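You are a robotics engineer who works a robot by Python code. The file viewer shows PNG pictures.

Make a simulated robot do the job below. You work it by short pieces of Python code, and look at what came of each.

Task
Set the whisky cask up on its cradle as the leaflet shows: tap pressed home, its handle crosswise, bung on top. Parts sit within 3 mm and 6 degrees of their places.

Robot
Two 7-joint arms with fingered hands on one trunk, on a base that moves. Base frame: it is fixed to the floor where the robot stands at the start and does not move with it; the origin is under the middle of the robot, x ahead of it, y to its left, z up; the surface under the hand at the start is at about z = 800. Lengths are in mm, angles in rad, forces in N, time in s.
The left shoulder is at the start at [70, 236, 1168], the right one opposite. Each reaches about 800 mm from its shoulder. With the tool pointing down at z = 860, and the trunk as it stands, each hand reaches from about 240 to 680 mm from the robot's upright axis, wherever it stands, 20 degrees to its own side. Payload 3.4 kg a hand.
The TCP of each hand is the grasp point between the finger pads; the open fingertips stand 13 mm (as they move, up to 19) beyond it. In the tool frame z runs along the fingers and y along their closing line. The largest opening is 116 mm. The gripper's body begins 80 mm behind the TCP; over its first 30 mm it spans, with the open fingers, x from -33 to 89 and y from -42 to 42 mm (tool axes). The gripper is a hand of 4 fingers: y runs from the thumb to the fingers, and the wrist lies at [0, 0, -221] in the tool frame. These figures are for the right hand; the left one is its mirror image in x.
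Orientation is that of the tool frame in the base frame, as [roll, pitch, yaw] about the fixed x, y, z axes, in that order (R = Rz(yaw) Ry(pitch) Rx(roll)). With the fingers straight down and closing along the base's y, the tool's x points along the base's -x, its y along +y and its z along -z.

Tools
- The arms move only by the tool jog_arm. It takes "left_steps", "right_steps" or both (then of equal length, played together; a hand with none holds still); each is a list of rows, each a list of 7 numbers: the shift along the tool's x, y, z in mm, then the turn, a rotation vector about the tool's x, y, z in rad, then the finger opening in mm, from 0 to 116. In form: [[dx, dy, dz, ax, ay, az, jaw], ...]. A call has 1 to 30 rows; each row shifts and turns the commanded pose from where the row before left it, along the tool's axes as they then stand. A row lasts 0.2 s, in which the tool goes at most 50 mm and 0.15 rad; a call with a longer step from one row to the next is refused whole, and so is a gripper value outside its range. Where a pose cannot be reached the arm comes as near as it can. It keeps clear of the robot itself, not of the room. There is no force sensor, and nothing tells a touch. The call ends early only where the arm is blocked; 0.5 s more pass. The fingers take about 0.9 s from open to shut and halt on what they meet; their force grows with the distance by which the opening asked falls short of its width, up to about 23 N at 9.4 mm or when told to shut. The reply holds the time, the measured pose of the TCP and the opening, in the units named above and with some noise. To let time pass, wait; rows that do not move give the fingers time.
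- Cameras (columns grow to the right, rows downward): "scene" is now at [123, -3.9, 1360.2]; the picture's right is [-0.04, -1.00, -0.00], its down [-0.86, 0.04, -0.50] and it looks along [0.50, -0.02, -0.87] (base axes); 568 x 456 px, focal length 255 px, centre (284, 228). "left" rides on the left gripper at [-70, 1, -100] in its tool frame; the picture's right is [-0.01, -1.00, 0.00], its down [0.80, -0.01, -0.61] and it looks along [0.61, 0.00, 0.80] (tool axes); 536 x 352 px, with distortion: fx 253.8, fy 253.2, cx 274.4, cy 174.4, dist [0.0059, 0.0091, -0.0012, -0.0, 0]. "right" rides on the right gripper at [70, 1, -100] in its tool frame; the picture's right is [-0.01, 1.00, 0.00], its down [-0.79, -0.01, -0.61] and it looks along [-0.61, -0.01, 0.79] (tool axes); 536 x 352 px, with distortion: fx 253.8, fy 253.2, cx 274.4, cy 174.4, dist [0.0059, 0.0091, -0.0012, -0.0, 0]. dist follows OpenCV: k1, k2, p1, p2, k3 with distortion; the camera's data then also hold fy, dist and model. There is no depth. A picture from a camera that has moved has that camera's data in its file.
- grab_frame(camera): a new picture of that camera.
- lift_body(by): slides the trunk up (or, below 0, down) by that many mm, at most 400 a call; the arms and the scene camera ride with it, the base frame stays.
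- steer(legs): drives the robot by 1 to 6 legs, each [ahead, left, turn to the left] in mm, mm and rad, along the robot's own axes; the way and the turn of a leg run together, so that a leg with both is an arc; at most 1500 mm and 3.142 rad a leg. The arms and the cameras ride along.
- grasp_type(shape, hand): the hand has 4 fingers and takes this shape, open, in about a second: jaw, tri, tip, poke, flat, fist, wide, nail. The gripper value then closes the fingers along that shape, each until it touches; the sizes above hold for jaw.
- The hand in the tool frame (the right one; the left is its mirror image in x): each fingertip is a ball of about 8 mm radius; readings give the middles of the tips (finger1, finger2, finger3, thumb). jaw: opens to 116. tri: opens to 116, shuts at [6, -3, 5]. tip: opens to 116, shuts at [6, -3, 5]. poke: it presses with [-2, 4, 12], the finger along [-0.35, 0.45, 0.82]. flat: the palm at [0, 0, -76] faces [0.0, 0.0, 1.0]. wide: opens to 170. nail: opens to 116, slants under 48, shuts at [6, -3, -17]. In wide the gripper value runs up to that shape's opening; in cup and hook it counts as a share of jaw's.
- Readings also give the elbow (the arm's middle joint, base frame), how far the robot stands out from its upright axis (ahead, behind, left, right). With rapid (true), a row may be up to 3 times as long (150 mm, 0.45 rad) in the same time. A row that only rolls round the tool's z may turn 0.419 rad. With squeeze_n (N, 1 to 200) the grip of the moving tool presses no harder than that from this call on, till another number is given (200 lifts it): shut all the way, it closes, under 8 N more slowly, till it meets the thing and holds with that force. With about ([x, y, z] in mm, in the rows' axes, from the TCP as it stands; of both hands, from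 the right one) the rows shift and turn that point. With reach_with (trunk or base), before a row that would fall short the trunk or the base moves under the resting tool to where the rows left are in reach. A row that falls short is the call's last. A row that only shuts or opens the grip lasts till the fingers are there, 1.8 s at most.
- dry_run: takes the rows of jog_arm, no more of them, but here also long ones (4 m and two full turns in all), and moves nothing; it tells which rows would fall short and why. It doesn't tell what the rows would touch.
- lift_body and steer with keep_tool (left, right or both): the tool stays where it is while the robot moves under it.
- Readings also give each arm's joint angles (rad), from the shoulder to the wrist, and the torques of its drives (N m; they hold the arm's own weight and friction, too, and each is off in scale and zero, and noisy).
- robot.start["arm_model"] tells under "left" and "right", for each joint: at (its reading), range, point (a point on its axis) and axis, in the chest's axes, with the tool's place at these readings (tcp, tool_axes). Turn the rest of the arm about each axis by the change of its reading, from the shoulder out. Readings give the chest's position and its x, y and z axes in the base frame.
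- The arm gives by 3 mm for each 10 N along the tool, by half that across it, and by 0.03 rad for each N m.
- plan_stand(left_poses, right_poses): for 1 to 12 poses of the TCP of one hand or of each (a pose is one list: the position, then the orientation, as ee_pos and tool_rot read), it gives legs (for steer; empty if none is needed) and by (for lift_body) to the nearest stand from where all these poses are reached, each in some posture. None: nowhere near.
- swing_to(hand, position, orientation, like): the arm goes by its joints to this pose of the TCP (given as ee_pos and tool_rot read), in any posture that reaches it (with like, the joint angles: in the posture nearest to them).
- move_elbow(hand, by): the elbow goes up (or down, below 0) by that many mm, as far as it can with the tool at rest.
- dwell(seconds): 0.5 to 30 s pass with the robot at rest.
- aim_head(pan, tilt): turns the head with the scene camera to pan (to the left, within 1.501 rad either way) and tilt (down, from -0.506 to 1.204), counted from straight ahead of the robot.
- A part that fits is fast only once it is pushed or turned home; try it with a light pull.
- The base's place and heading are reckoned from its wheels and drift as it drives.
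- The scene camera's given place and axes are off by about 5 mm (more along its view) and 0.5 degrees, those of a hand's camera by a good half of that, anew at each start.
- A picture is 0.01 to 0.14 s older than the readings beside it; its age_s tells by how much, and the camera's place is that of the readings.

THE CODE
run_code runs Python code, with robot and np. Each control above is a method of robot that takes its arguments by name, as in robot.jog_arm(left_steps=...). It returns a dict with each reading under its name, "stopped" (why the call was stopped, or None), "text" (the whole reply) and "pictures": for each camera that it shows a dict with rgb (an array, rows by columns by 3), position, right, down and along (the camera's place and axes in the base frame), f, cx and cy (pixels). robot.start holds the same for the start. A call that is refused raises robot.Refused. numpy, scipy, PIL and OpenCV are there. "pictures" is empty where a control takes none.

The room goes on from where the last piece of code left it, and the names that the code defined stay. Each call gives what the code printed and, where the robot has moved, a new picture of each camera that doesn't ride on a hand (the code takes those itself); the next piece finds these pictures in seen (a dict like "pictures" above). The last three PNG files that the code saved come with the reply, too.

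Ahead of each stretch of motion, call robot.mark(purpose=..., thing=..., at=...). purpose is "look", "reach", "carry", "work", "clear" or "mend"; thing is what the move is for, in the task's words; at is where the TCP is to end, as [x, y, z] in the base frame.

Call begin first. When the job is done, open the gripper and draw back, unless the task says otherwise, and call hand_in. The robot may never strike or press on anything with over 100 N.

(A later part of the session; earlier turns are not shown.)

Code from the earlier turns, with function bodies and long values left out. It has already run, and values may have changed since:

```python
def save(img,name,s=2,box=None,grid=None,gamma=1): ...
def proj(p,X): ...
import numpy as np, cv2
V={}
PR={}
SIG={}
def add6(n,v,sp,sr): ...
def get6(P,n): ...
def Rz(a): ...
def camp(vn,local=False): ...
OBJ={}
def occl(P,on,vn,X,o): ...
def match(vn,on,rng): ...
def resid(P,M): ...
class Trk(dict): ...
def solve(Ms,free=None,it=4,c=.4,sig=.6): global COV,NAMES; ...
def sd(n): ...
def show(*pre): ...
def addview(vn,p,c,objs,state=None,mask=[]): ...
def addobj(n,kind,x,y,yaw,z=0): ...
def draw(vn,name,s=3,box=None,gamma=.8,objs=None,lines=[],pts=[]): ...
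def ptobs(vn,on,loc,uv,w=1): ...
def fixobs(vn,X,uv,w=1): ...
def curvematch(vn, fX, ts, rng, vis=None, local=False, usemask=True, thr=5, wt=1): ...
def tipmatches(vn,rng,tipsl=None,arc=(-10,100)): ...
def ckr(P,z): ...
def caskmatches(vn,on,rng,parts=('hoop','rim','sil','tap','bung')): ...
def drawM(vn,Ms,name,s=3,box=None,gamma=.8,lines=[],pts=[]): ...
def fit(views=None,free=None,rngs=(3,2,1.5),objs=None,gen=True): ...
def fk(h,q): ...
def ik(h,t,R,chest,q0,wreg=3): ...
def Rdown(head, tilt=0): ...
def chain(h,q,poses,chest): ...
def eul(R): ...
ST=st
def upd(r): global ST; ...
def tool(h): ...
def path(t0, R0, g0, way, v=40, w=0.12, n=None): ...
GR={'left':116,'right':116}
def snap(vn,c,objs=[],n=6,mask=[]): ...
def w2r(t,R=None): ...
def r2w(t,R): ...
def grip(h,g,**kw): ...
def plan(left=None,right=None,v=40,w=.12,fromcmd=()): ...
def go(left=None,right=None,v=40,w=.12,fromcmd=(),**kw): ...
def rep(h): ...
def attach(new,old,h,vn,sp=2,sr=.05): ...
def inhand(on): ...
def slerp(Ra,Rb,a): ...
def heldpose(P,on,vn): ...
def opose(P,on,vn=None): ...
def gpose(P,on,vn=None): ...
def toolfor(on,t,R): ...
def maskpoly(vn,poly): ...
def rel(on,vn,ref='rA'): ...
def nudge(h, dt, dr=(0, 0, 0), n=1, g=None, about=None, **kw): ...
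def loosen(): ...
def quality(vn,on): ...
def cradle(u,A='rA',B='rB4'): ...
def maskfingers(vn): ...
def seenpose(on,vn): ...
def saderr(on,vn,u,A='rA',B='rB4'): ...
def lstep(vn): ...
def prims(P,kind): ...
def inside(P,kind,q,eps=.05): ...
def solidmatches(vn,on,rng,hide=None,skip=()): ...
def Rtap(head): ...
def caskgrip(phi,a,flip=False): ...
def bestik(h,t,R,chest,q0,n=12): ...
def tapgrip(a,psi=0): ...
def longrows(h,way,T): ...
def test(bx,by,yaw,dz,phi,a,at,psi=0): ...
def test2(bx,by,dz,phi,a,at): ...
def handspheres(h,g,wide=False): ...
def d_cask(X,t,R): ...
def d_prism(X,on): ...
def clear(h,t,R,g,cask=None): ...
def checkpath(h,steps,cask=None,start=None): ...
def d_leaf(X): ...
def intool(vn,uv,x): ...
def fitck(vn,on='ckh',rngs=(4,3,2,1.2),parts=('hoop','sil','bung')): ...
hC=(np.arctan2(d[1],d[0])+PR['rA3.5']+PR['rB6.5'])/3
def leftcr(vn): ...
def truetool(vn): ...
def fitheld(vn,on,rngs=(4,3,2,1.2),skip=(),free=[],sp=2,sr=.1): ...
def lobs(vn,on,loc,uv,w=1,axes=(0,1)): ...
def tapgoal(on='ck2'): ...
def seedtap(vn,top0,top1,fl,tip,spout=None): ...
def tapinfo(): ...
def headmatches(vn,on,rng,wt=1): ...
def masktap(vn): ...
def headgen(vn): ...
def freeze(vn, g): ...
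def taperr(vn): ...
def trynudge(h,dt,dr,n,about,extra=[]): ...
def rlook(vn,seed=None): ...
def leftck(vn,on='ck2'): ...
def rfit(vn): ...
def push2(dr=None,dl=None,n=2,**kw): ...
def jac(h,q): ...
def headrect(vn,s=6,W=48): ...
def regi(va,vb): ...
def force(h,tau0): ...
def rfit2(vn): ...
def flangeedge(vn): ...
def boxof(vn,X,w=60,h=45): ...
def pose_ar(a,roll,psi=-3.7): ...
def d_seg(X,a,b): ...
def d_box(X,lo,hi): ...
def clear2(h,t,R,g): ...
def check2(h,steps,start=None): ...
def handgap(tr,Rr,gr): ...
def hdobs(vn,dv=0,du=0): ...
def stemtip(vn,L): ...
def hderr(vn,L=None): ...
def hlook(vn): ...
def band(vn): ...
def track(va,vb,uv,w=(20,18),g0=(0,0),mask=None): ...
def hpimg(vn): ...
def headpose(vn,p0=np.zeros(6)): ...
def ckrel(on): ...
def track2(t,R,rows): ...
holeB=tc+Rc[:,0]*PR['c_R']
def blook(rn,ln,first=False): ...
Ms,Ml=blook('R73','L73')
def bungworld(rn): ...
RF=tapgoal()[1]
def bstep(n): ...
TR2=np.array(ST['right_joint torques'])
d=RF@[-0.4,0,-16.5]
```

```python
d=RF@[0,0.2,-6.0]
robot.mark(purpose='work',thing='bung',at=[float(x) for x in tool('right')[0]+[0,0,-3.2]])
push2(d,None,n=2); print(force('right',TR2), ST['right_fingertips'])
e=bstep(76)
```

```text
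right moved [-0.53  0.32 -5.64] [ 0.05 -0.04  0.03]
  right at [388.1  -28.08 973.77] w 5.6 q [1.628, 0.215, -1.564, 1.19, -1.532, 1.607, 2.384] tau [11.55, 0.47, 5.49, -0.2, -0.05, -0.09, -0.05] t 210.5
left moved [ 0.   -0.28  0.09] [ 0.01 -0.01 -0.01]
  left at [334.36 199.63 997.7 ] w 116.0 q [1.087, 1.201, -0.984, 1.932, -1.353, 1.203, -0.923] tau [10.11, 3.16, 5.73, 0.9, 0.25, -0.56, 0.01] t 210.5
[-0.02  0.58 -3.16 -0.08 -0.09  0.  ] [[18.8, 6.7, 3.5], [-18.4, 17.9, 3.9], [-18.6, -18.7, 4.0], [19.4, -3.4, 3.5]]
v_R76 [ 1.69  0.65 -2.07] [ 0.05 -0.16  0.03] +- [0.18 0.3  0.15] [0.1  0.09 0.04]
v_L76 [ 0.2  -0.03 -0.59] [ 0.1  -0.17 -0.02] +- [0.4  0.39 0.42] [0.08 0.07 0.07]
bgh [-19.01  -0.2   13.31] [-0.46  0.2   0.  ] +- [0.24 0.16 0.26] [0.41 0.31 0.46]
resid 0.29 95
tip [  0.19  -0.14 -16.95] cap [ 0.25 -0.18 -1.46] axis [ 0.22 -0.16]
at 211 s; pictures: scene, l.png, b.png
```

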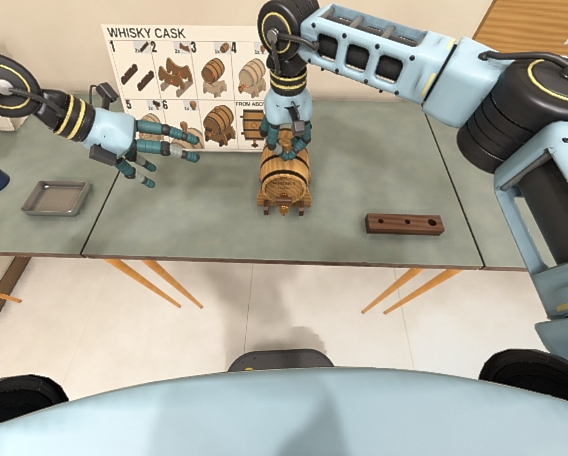

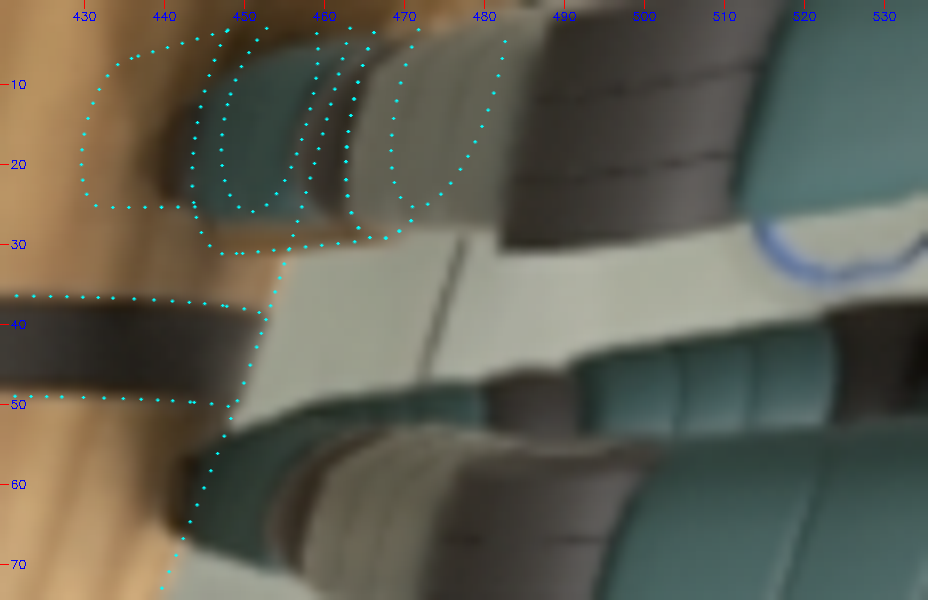

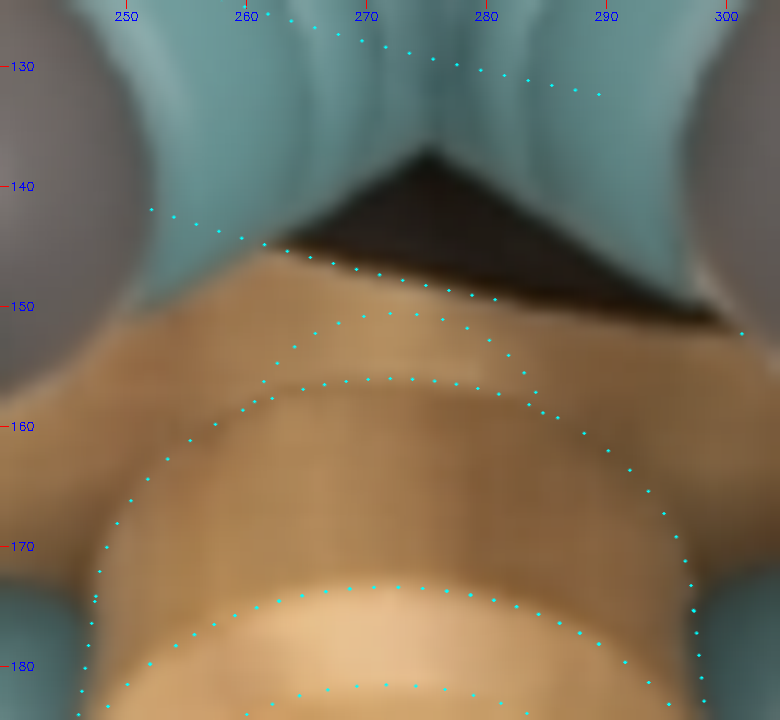

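```python
d=RF@[0,0,-4.0]
robot.mark(purpose='work',thing='bung',at=[float(x) for x in tool('right')[0]+[0,0,-1]])
push2(d,None,n=2); print(force('right',TR2), ST['right_fingertips'])
e=bstep(77)
```

```text
right moved [ 0.99  0.5  -1.99] [ 0.11 -0.4   0.  ]
  right at [389.1  -27.58 971.78] w 5.6 q [1.625, 0.215, -1.564, 1.19, -1.536, 1.6, 2.384] tau [8.18, -0.02, 3.29, -0.09, 0.14, -0.13, -0.08] t 211.3
left moved [-1.91 -0.17  0.24] [ 0.03 -0.03  0.04]
  left at [332.45 199.45 997.94] w 116.0 q [1.087, 1.199, -0.984, 1.929, -1.353, 1.203, -0.925] tau [9.77, 2.53, 5.74, 0.55, 0.22, -0.49, -0.02] t 211.3
[ -0.24   1.18 -10.34  -0.08  -0.04   0.02] [[18.8, 6.7, 3.5], [-18.4, 17.9, 3.9], [-18.6, -18.7, 4.0], [19.4, -3.4, 3.5]]
v_R77 [ 0.69  0.41 -0.83] [ 0.03 -0.13 -0.02] +- [0.18 0.29 0.15] [0.1  0.09 0.04]
v_L77 [ 0.8  -0.07 -0.6 ] [ 0.08 -0.22  0.03] +- [0.4  0.39 0.41] [0.08 0.07 0.07]
bgh [-19.16  -0.27  12.85] [-0.34  0.11  0.  ] +- [0.24 0.16 0.26] [0.41 0.3  0.46]
resid 0.24 96
tip [  0.52   0.01 -17.15] cap [ 0.45 -0.04 -1.65] axis [-0.26 -0.19]
at 211 s; pictures: scene, l.png, b.png
```

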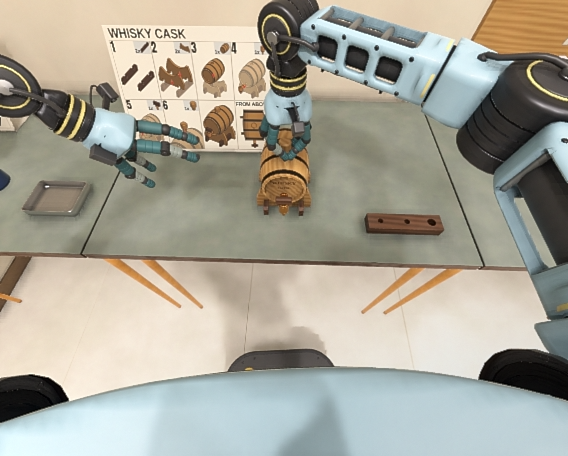

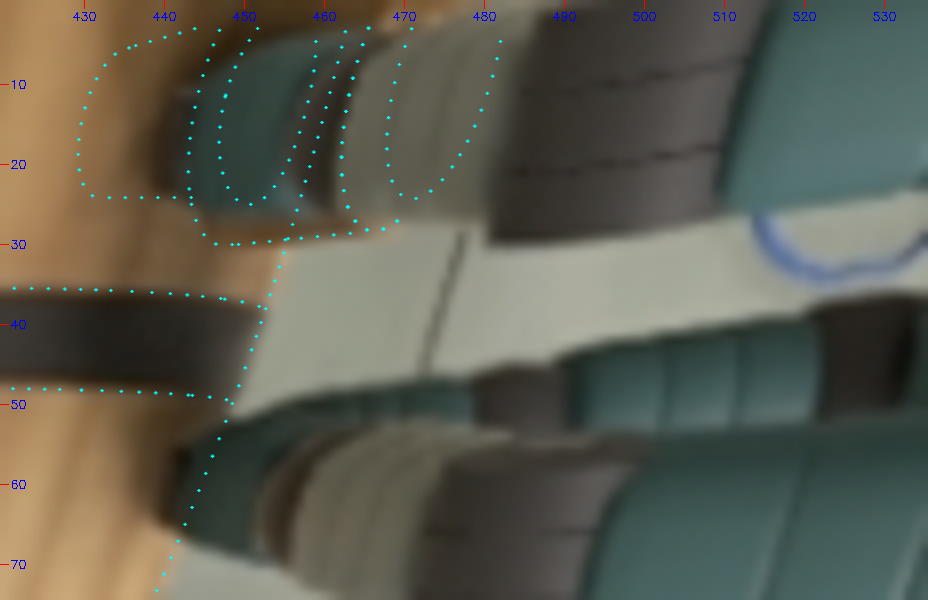

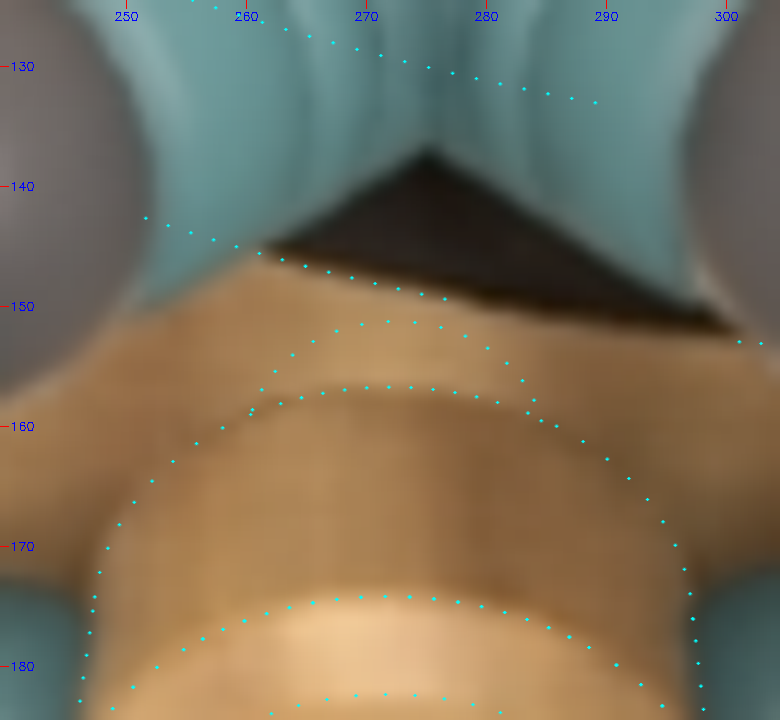

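```python
t0,R0=tool('right'); up=R0.T@np.array([0,0,1.]); tE=np.array([300,-200,1030.]); RE=Rdown(215)
robot.mark(purpose='clear',thing='bung',at=[float(x) for x in tE])
upd(robot.jog_arm(right_steps=[[*map(float,up*3.6),0,0,0,0],[0,0,0,0,0,0,50]])); GR['right']=50; rep('right'); print(ST['right_fingertips'])
p=snap('R78','right',[]); save(p,'a.png',4,(170,60,380,240),gamma=.8)
t0,R0=tool('right'); up=R0.T@np.array([0,0,1.])
rows=[[*map(float,up*d),0,0,0,g] for d,g in ((10,52),(20,56))]
rows+=path(t0+[0,0,30],R0,56,[(t0+[-10,-25,52],R0,64),(tE,RE,90)],v=36)
print(np.round(rows,1)[:,:3].tolist()); print(check2('right',rows))
if min(abs(np.array(ST['right_fingertips'])[:,1]))>26:
    upd(robot.jog_arm(right_steps=rows)); GR['right']=90; rep('right')
    p=snap('R79','right',[]); pL=snap('L79','left',[]); pS=snap('S79','scene',[])
    save(p,'r.png',2,gamma=.8); save(pL,'l.png',4,(260,0,536,150),gamma=.8)
```

```text
right at [389.09 -27.52 972.  ] w 49.9 q [1.625, 0.213, -1.564, 1.187, -1.532, 1.606, 2.384] tau [12.75, 0.14, 6.05, -0.8, 0.01, -0.02, -0.09] t 212.6
[[18.8, 32.4, 4.5], [-19.3, 33.6, 5.1], [-18.3, -33.9, 5.0], [19.3, -33.2, 5.5]]
[[0.0, -0.0, -10.0], [0.0, -0.1, -20.0], [7.0, -12.0, -14.6], [15.2, -23.6, -8.6], [18.5, -24.0, -1.9], [22.7, -23.0, -1.3], [27.1, -21.7, -0.8], [31.7, -19.8, -0.3], [16.0, -7.8, -0.0]]
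{'cask': (11.1, 0), 'tap': (90.7, 0), 'holder': (192.4, 8), 'bung': (216.5, 8)}
  right at [ 297.87 -200.25 1028.2 ] w 91.7 q [1.684, 0.913, -1.447, 1.876, -1.436, 1.751, 1.943] tau [9.87, -0.16, 6.62, -0.98, 0.05, 0.05, -0.12] t 215.1
at 215 s; pictures: scene, a.png, r.png, l.png
```

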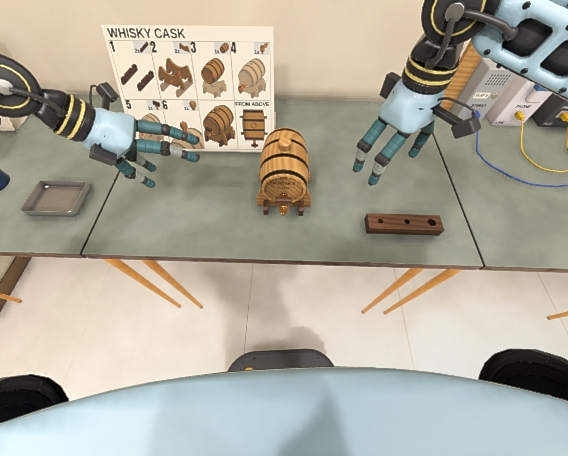

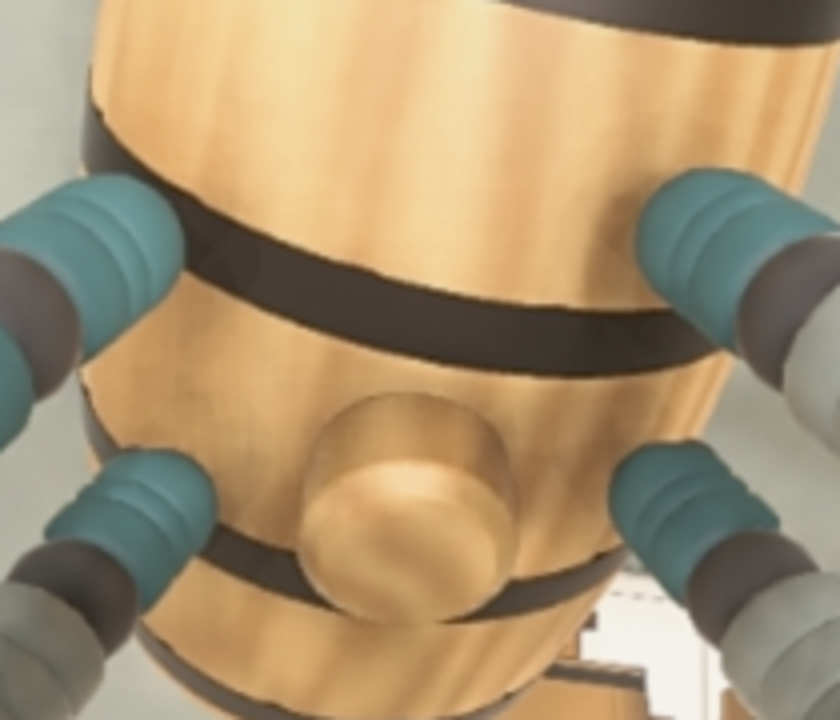

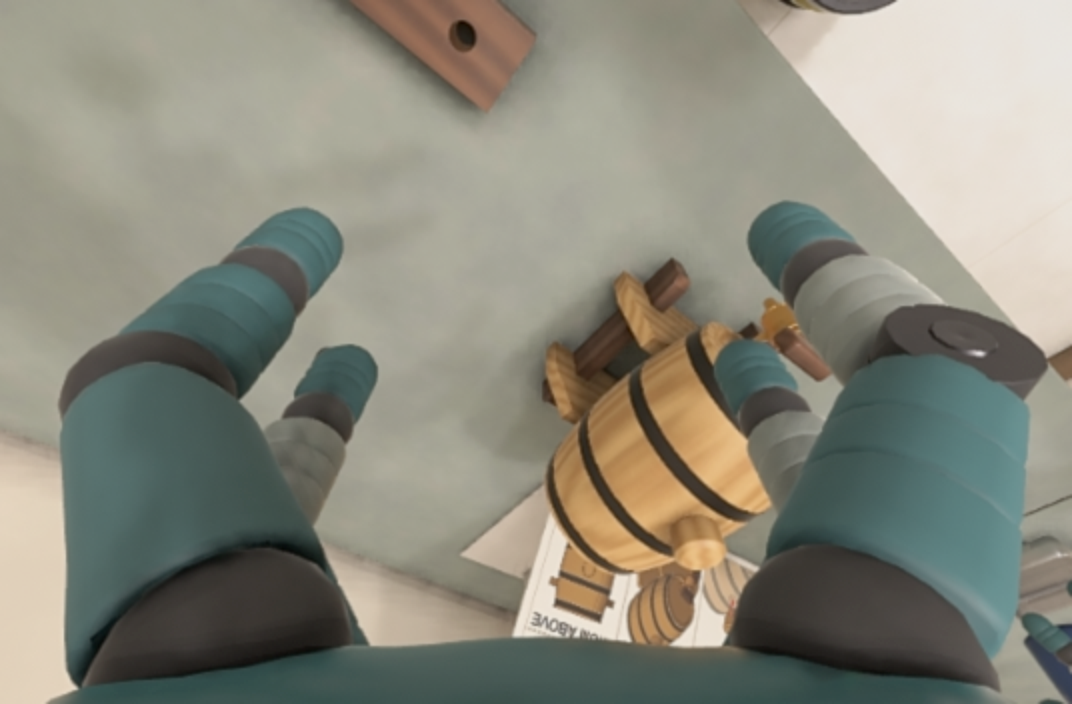

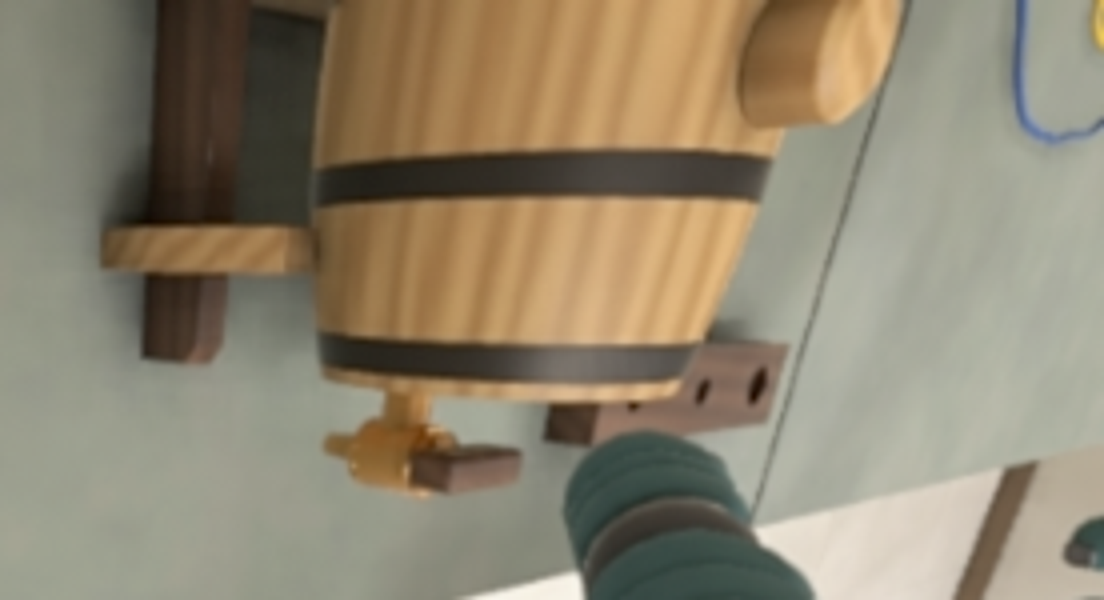

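```python
loosen()
crs=['s2','rA3','rB6','s1b']
OBJ['ck9']=dict(OBJ['ck2']); add6('ck9',get6(PR,'ck2'),3,.05)
def hull(vn,X): return cv2.convexHull(np.round(np.clip(proj(camp(vn),X),-2000,2000)).astype(np.int32))[:,0]
tc,Rc=gpose(PR,'ck2'); an=np.linspace(0,6.28,40)
Xc=np.vstack([np.c_[(60-9.3*(z/75)**2)*np.cos(an),(60-9.3*(z/75)**2)*np.sin(an),np.full(40,z)] for z in (-76,-40,0,40,76)])@Rc.T+tc
tapT,RF,hole=tapgoal(); Xt=tapT+np.array([[a,b,c] for a in(-13,30) for b in(-19,19) for c in(-31,35)])@RF.T
Xb=holeB+np.array([[a,b,c] for a in(-15,15) for b in(-15,15) for c in(-2,18)])
FG={'R79':[[(355,168),(385,168),(400,195),(415,215),(385,260),(372,215),(355,190)],[(372,100),(536,100),(536,352),(365,352),(385,262),(415,190),(395,150),(372,125)],[(0,318),(536,318),(536,352),(0,352)]],'L79':[[(398,105),(536,105),(536,352),(370,352)]],'S79':[]}
MK={}
for vn in FG:
    V[vn]['mask'][:]=False
    for pl_ in FG[vn]: maskpoly(vn,pl_)
    maskpoly(vn,hull(vn,Xt)); maskpoly(vn,hull(vn,Xb)); MK[vn]=V[vn]['mask'].copy()
    maskpoly(vn,hull(vn,Xc)); V[vn]['objs']=crs
    if vn=='S79':
        for i in range(6): SIG[f'v_{vn}.{i}']=(0,1.5 if i<3 else .003)
    fit([vn],free=['v_'+vn],rngs=(4,3,2,1.5),gen=False); show('v_'+vn)
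for rr_ in (3,2,1.5):
    Ms=[]
    for vn in FG:
        m=V[vn]['mask']; V[vn]['mask']=MK[vn]; Ms+=caskmatches(vn,'ck9',rr_,('hoop','sil')); V[vn]['mask']=m
    solve(Ms,['ck9'],c=.5)
ckrel('ck9')
# ideal tap, handle and bung on the fitted cask (its roll is that of the plumb line)
tc,_=gpose(PR,'ck9'); _,Rc9=gpose(PR,'ck9'); RI=Rz(hC)
OBJ['tI']=dict(kind='tap',R0=RI); add6('tI',[*(tc+RI@[-PR['c_zh']-PR['t_f1'],0,-PR['c_e']]),0,0,0],2,.05)
OBJ['hI']=dict(kind='handle',R0=RI); add6('hI',[*(get6(PR,'tI')[:3]+[0,0,PR['t_b1']]),0,0,0],2,.05)
OBJ['bI']=dict(kind='bung',R0=RI); add6('bI',[*(tc+[0,0,PR['c_R']-.5]),0,0,0],2,.05)
ims={}
for vn,box,s,nm in (('R79',(260,120,430,300),5,'a.png'),('L79',(275,0,500,135),5,'b.png'),('S79',(245,120,325,225),9,'c.png')):
    V[vn]['mask'][:]=False
    M=[m for m in Ms if m['vn']==vn]+solidmatches(vn,'tI',1,skip=(4,5,6))+solidmatches(vn,'hI',1,skip=(1,2))+solidmatches(vn,'bI',1,skip=(2,3))
    drawM(vn,M,nm,s,box)
```

```text
v_R79 [ 0.5   0.35 -0.1 ] [ 0.05 -0.08  0.09] +- [0.45 0.47 0.5 ] [0.08 0.08 0.09]
v_L79 [-0.    0.7  -0.45] [0.21 0.04 0.04] +- [0.44 0.51 0.52] [0.07 0.09 0.09]
v_S79 [0.05 0.14 0.13] [ 0.02 -0.02  0.03] +- [1.28 1.2  1.35] [0.13 0.11 0.14]
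ck9 from cradle centre [ -0.64  -0.25 103.68] rot [ 0.06  0.11 -0.38]
at 215 s; pictures: a.png, b.png, c.png
```

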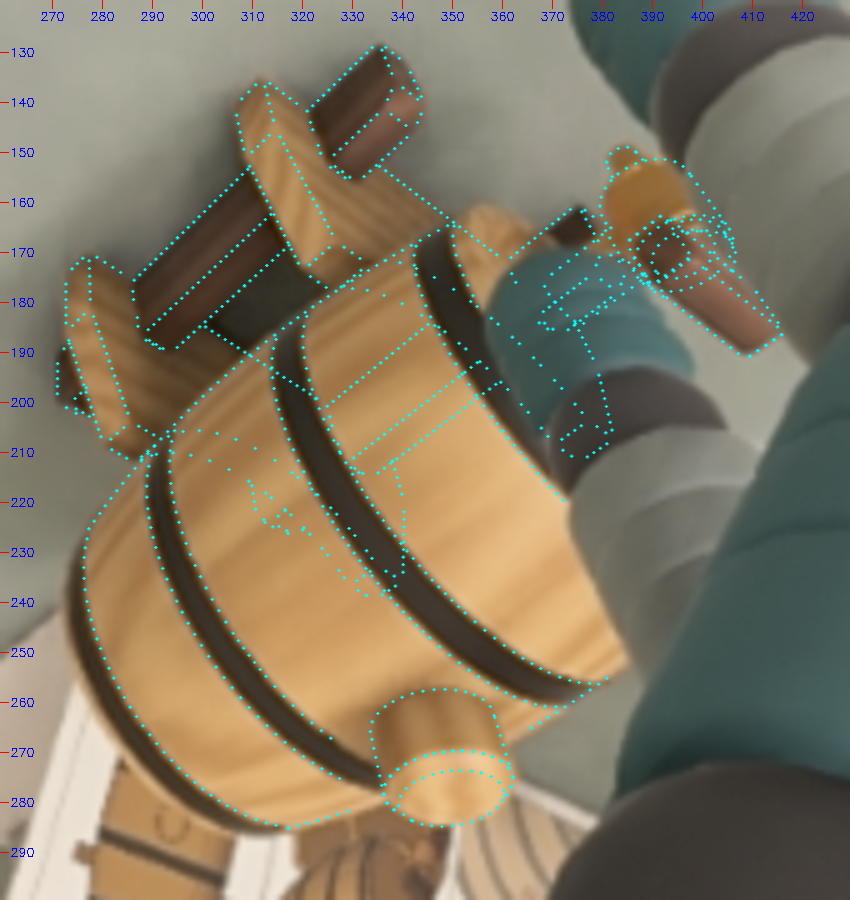

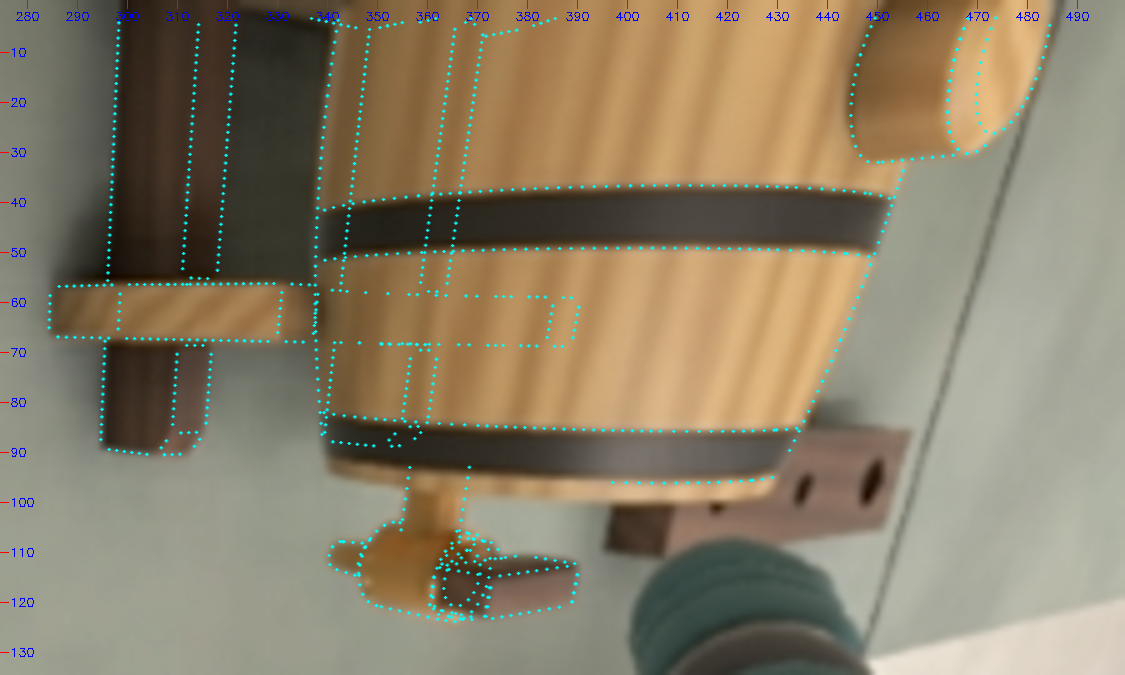

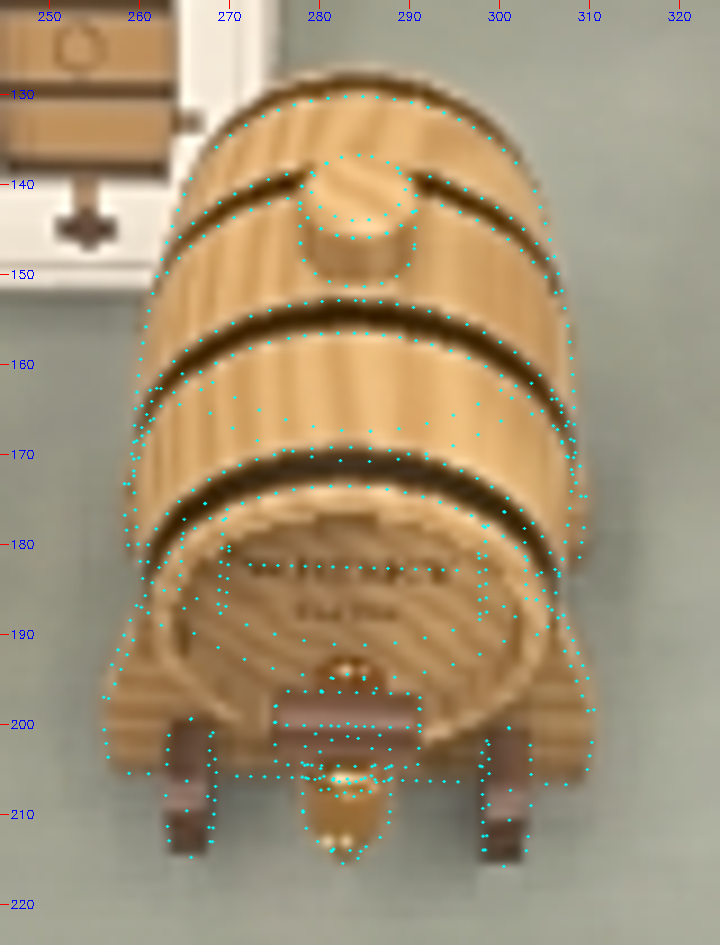

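Request:
hand_in()

```text
Handed in.
```

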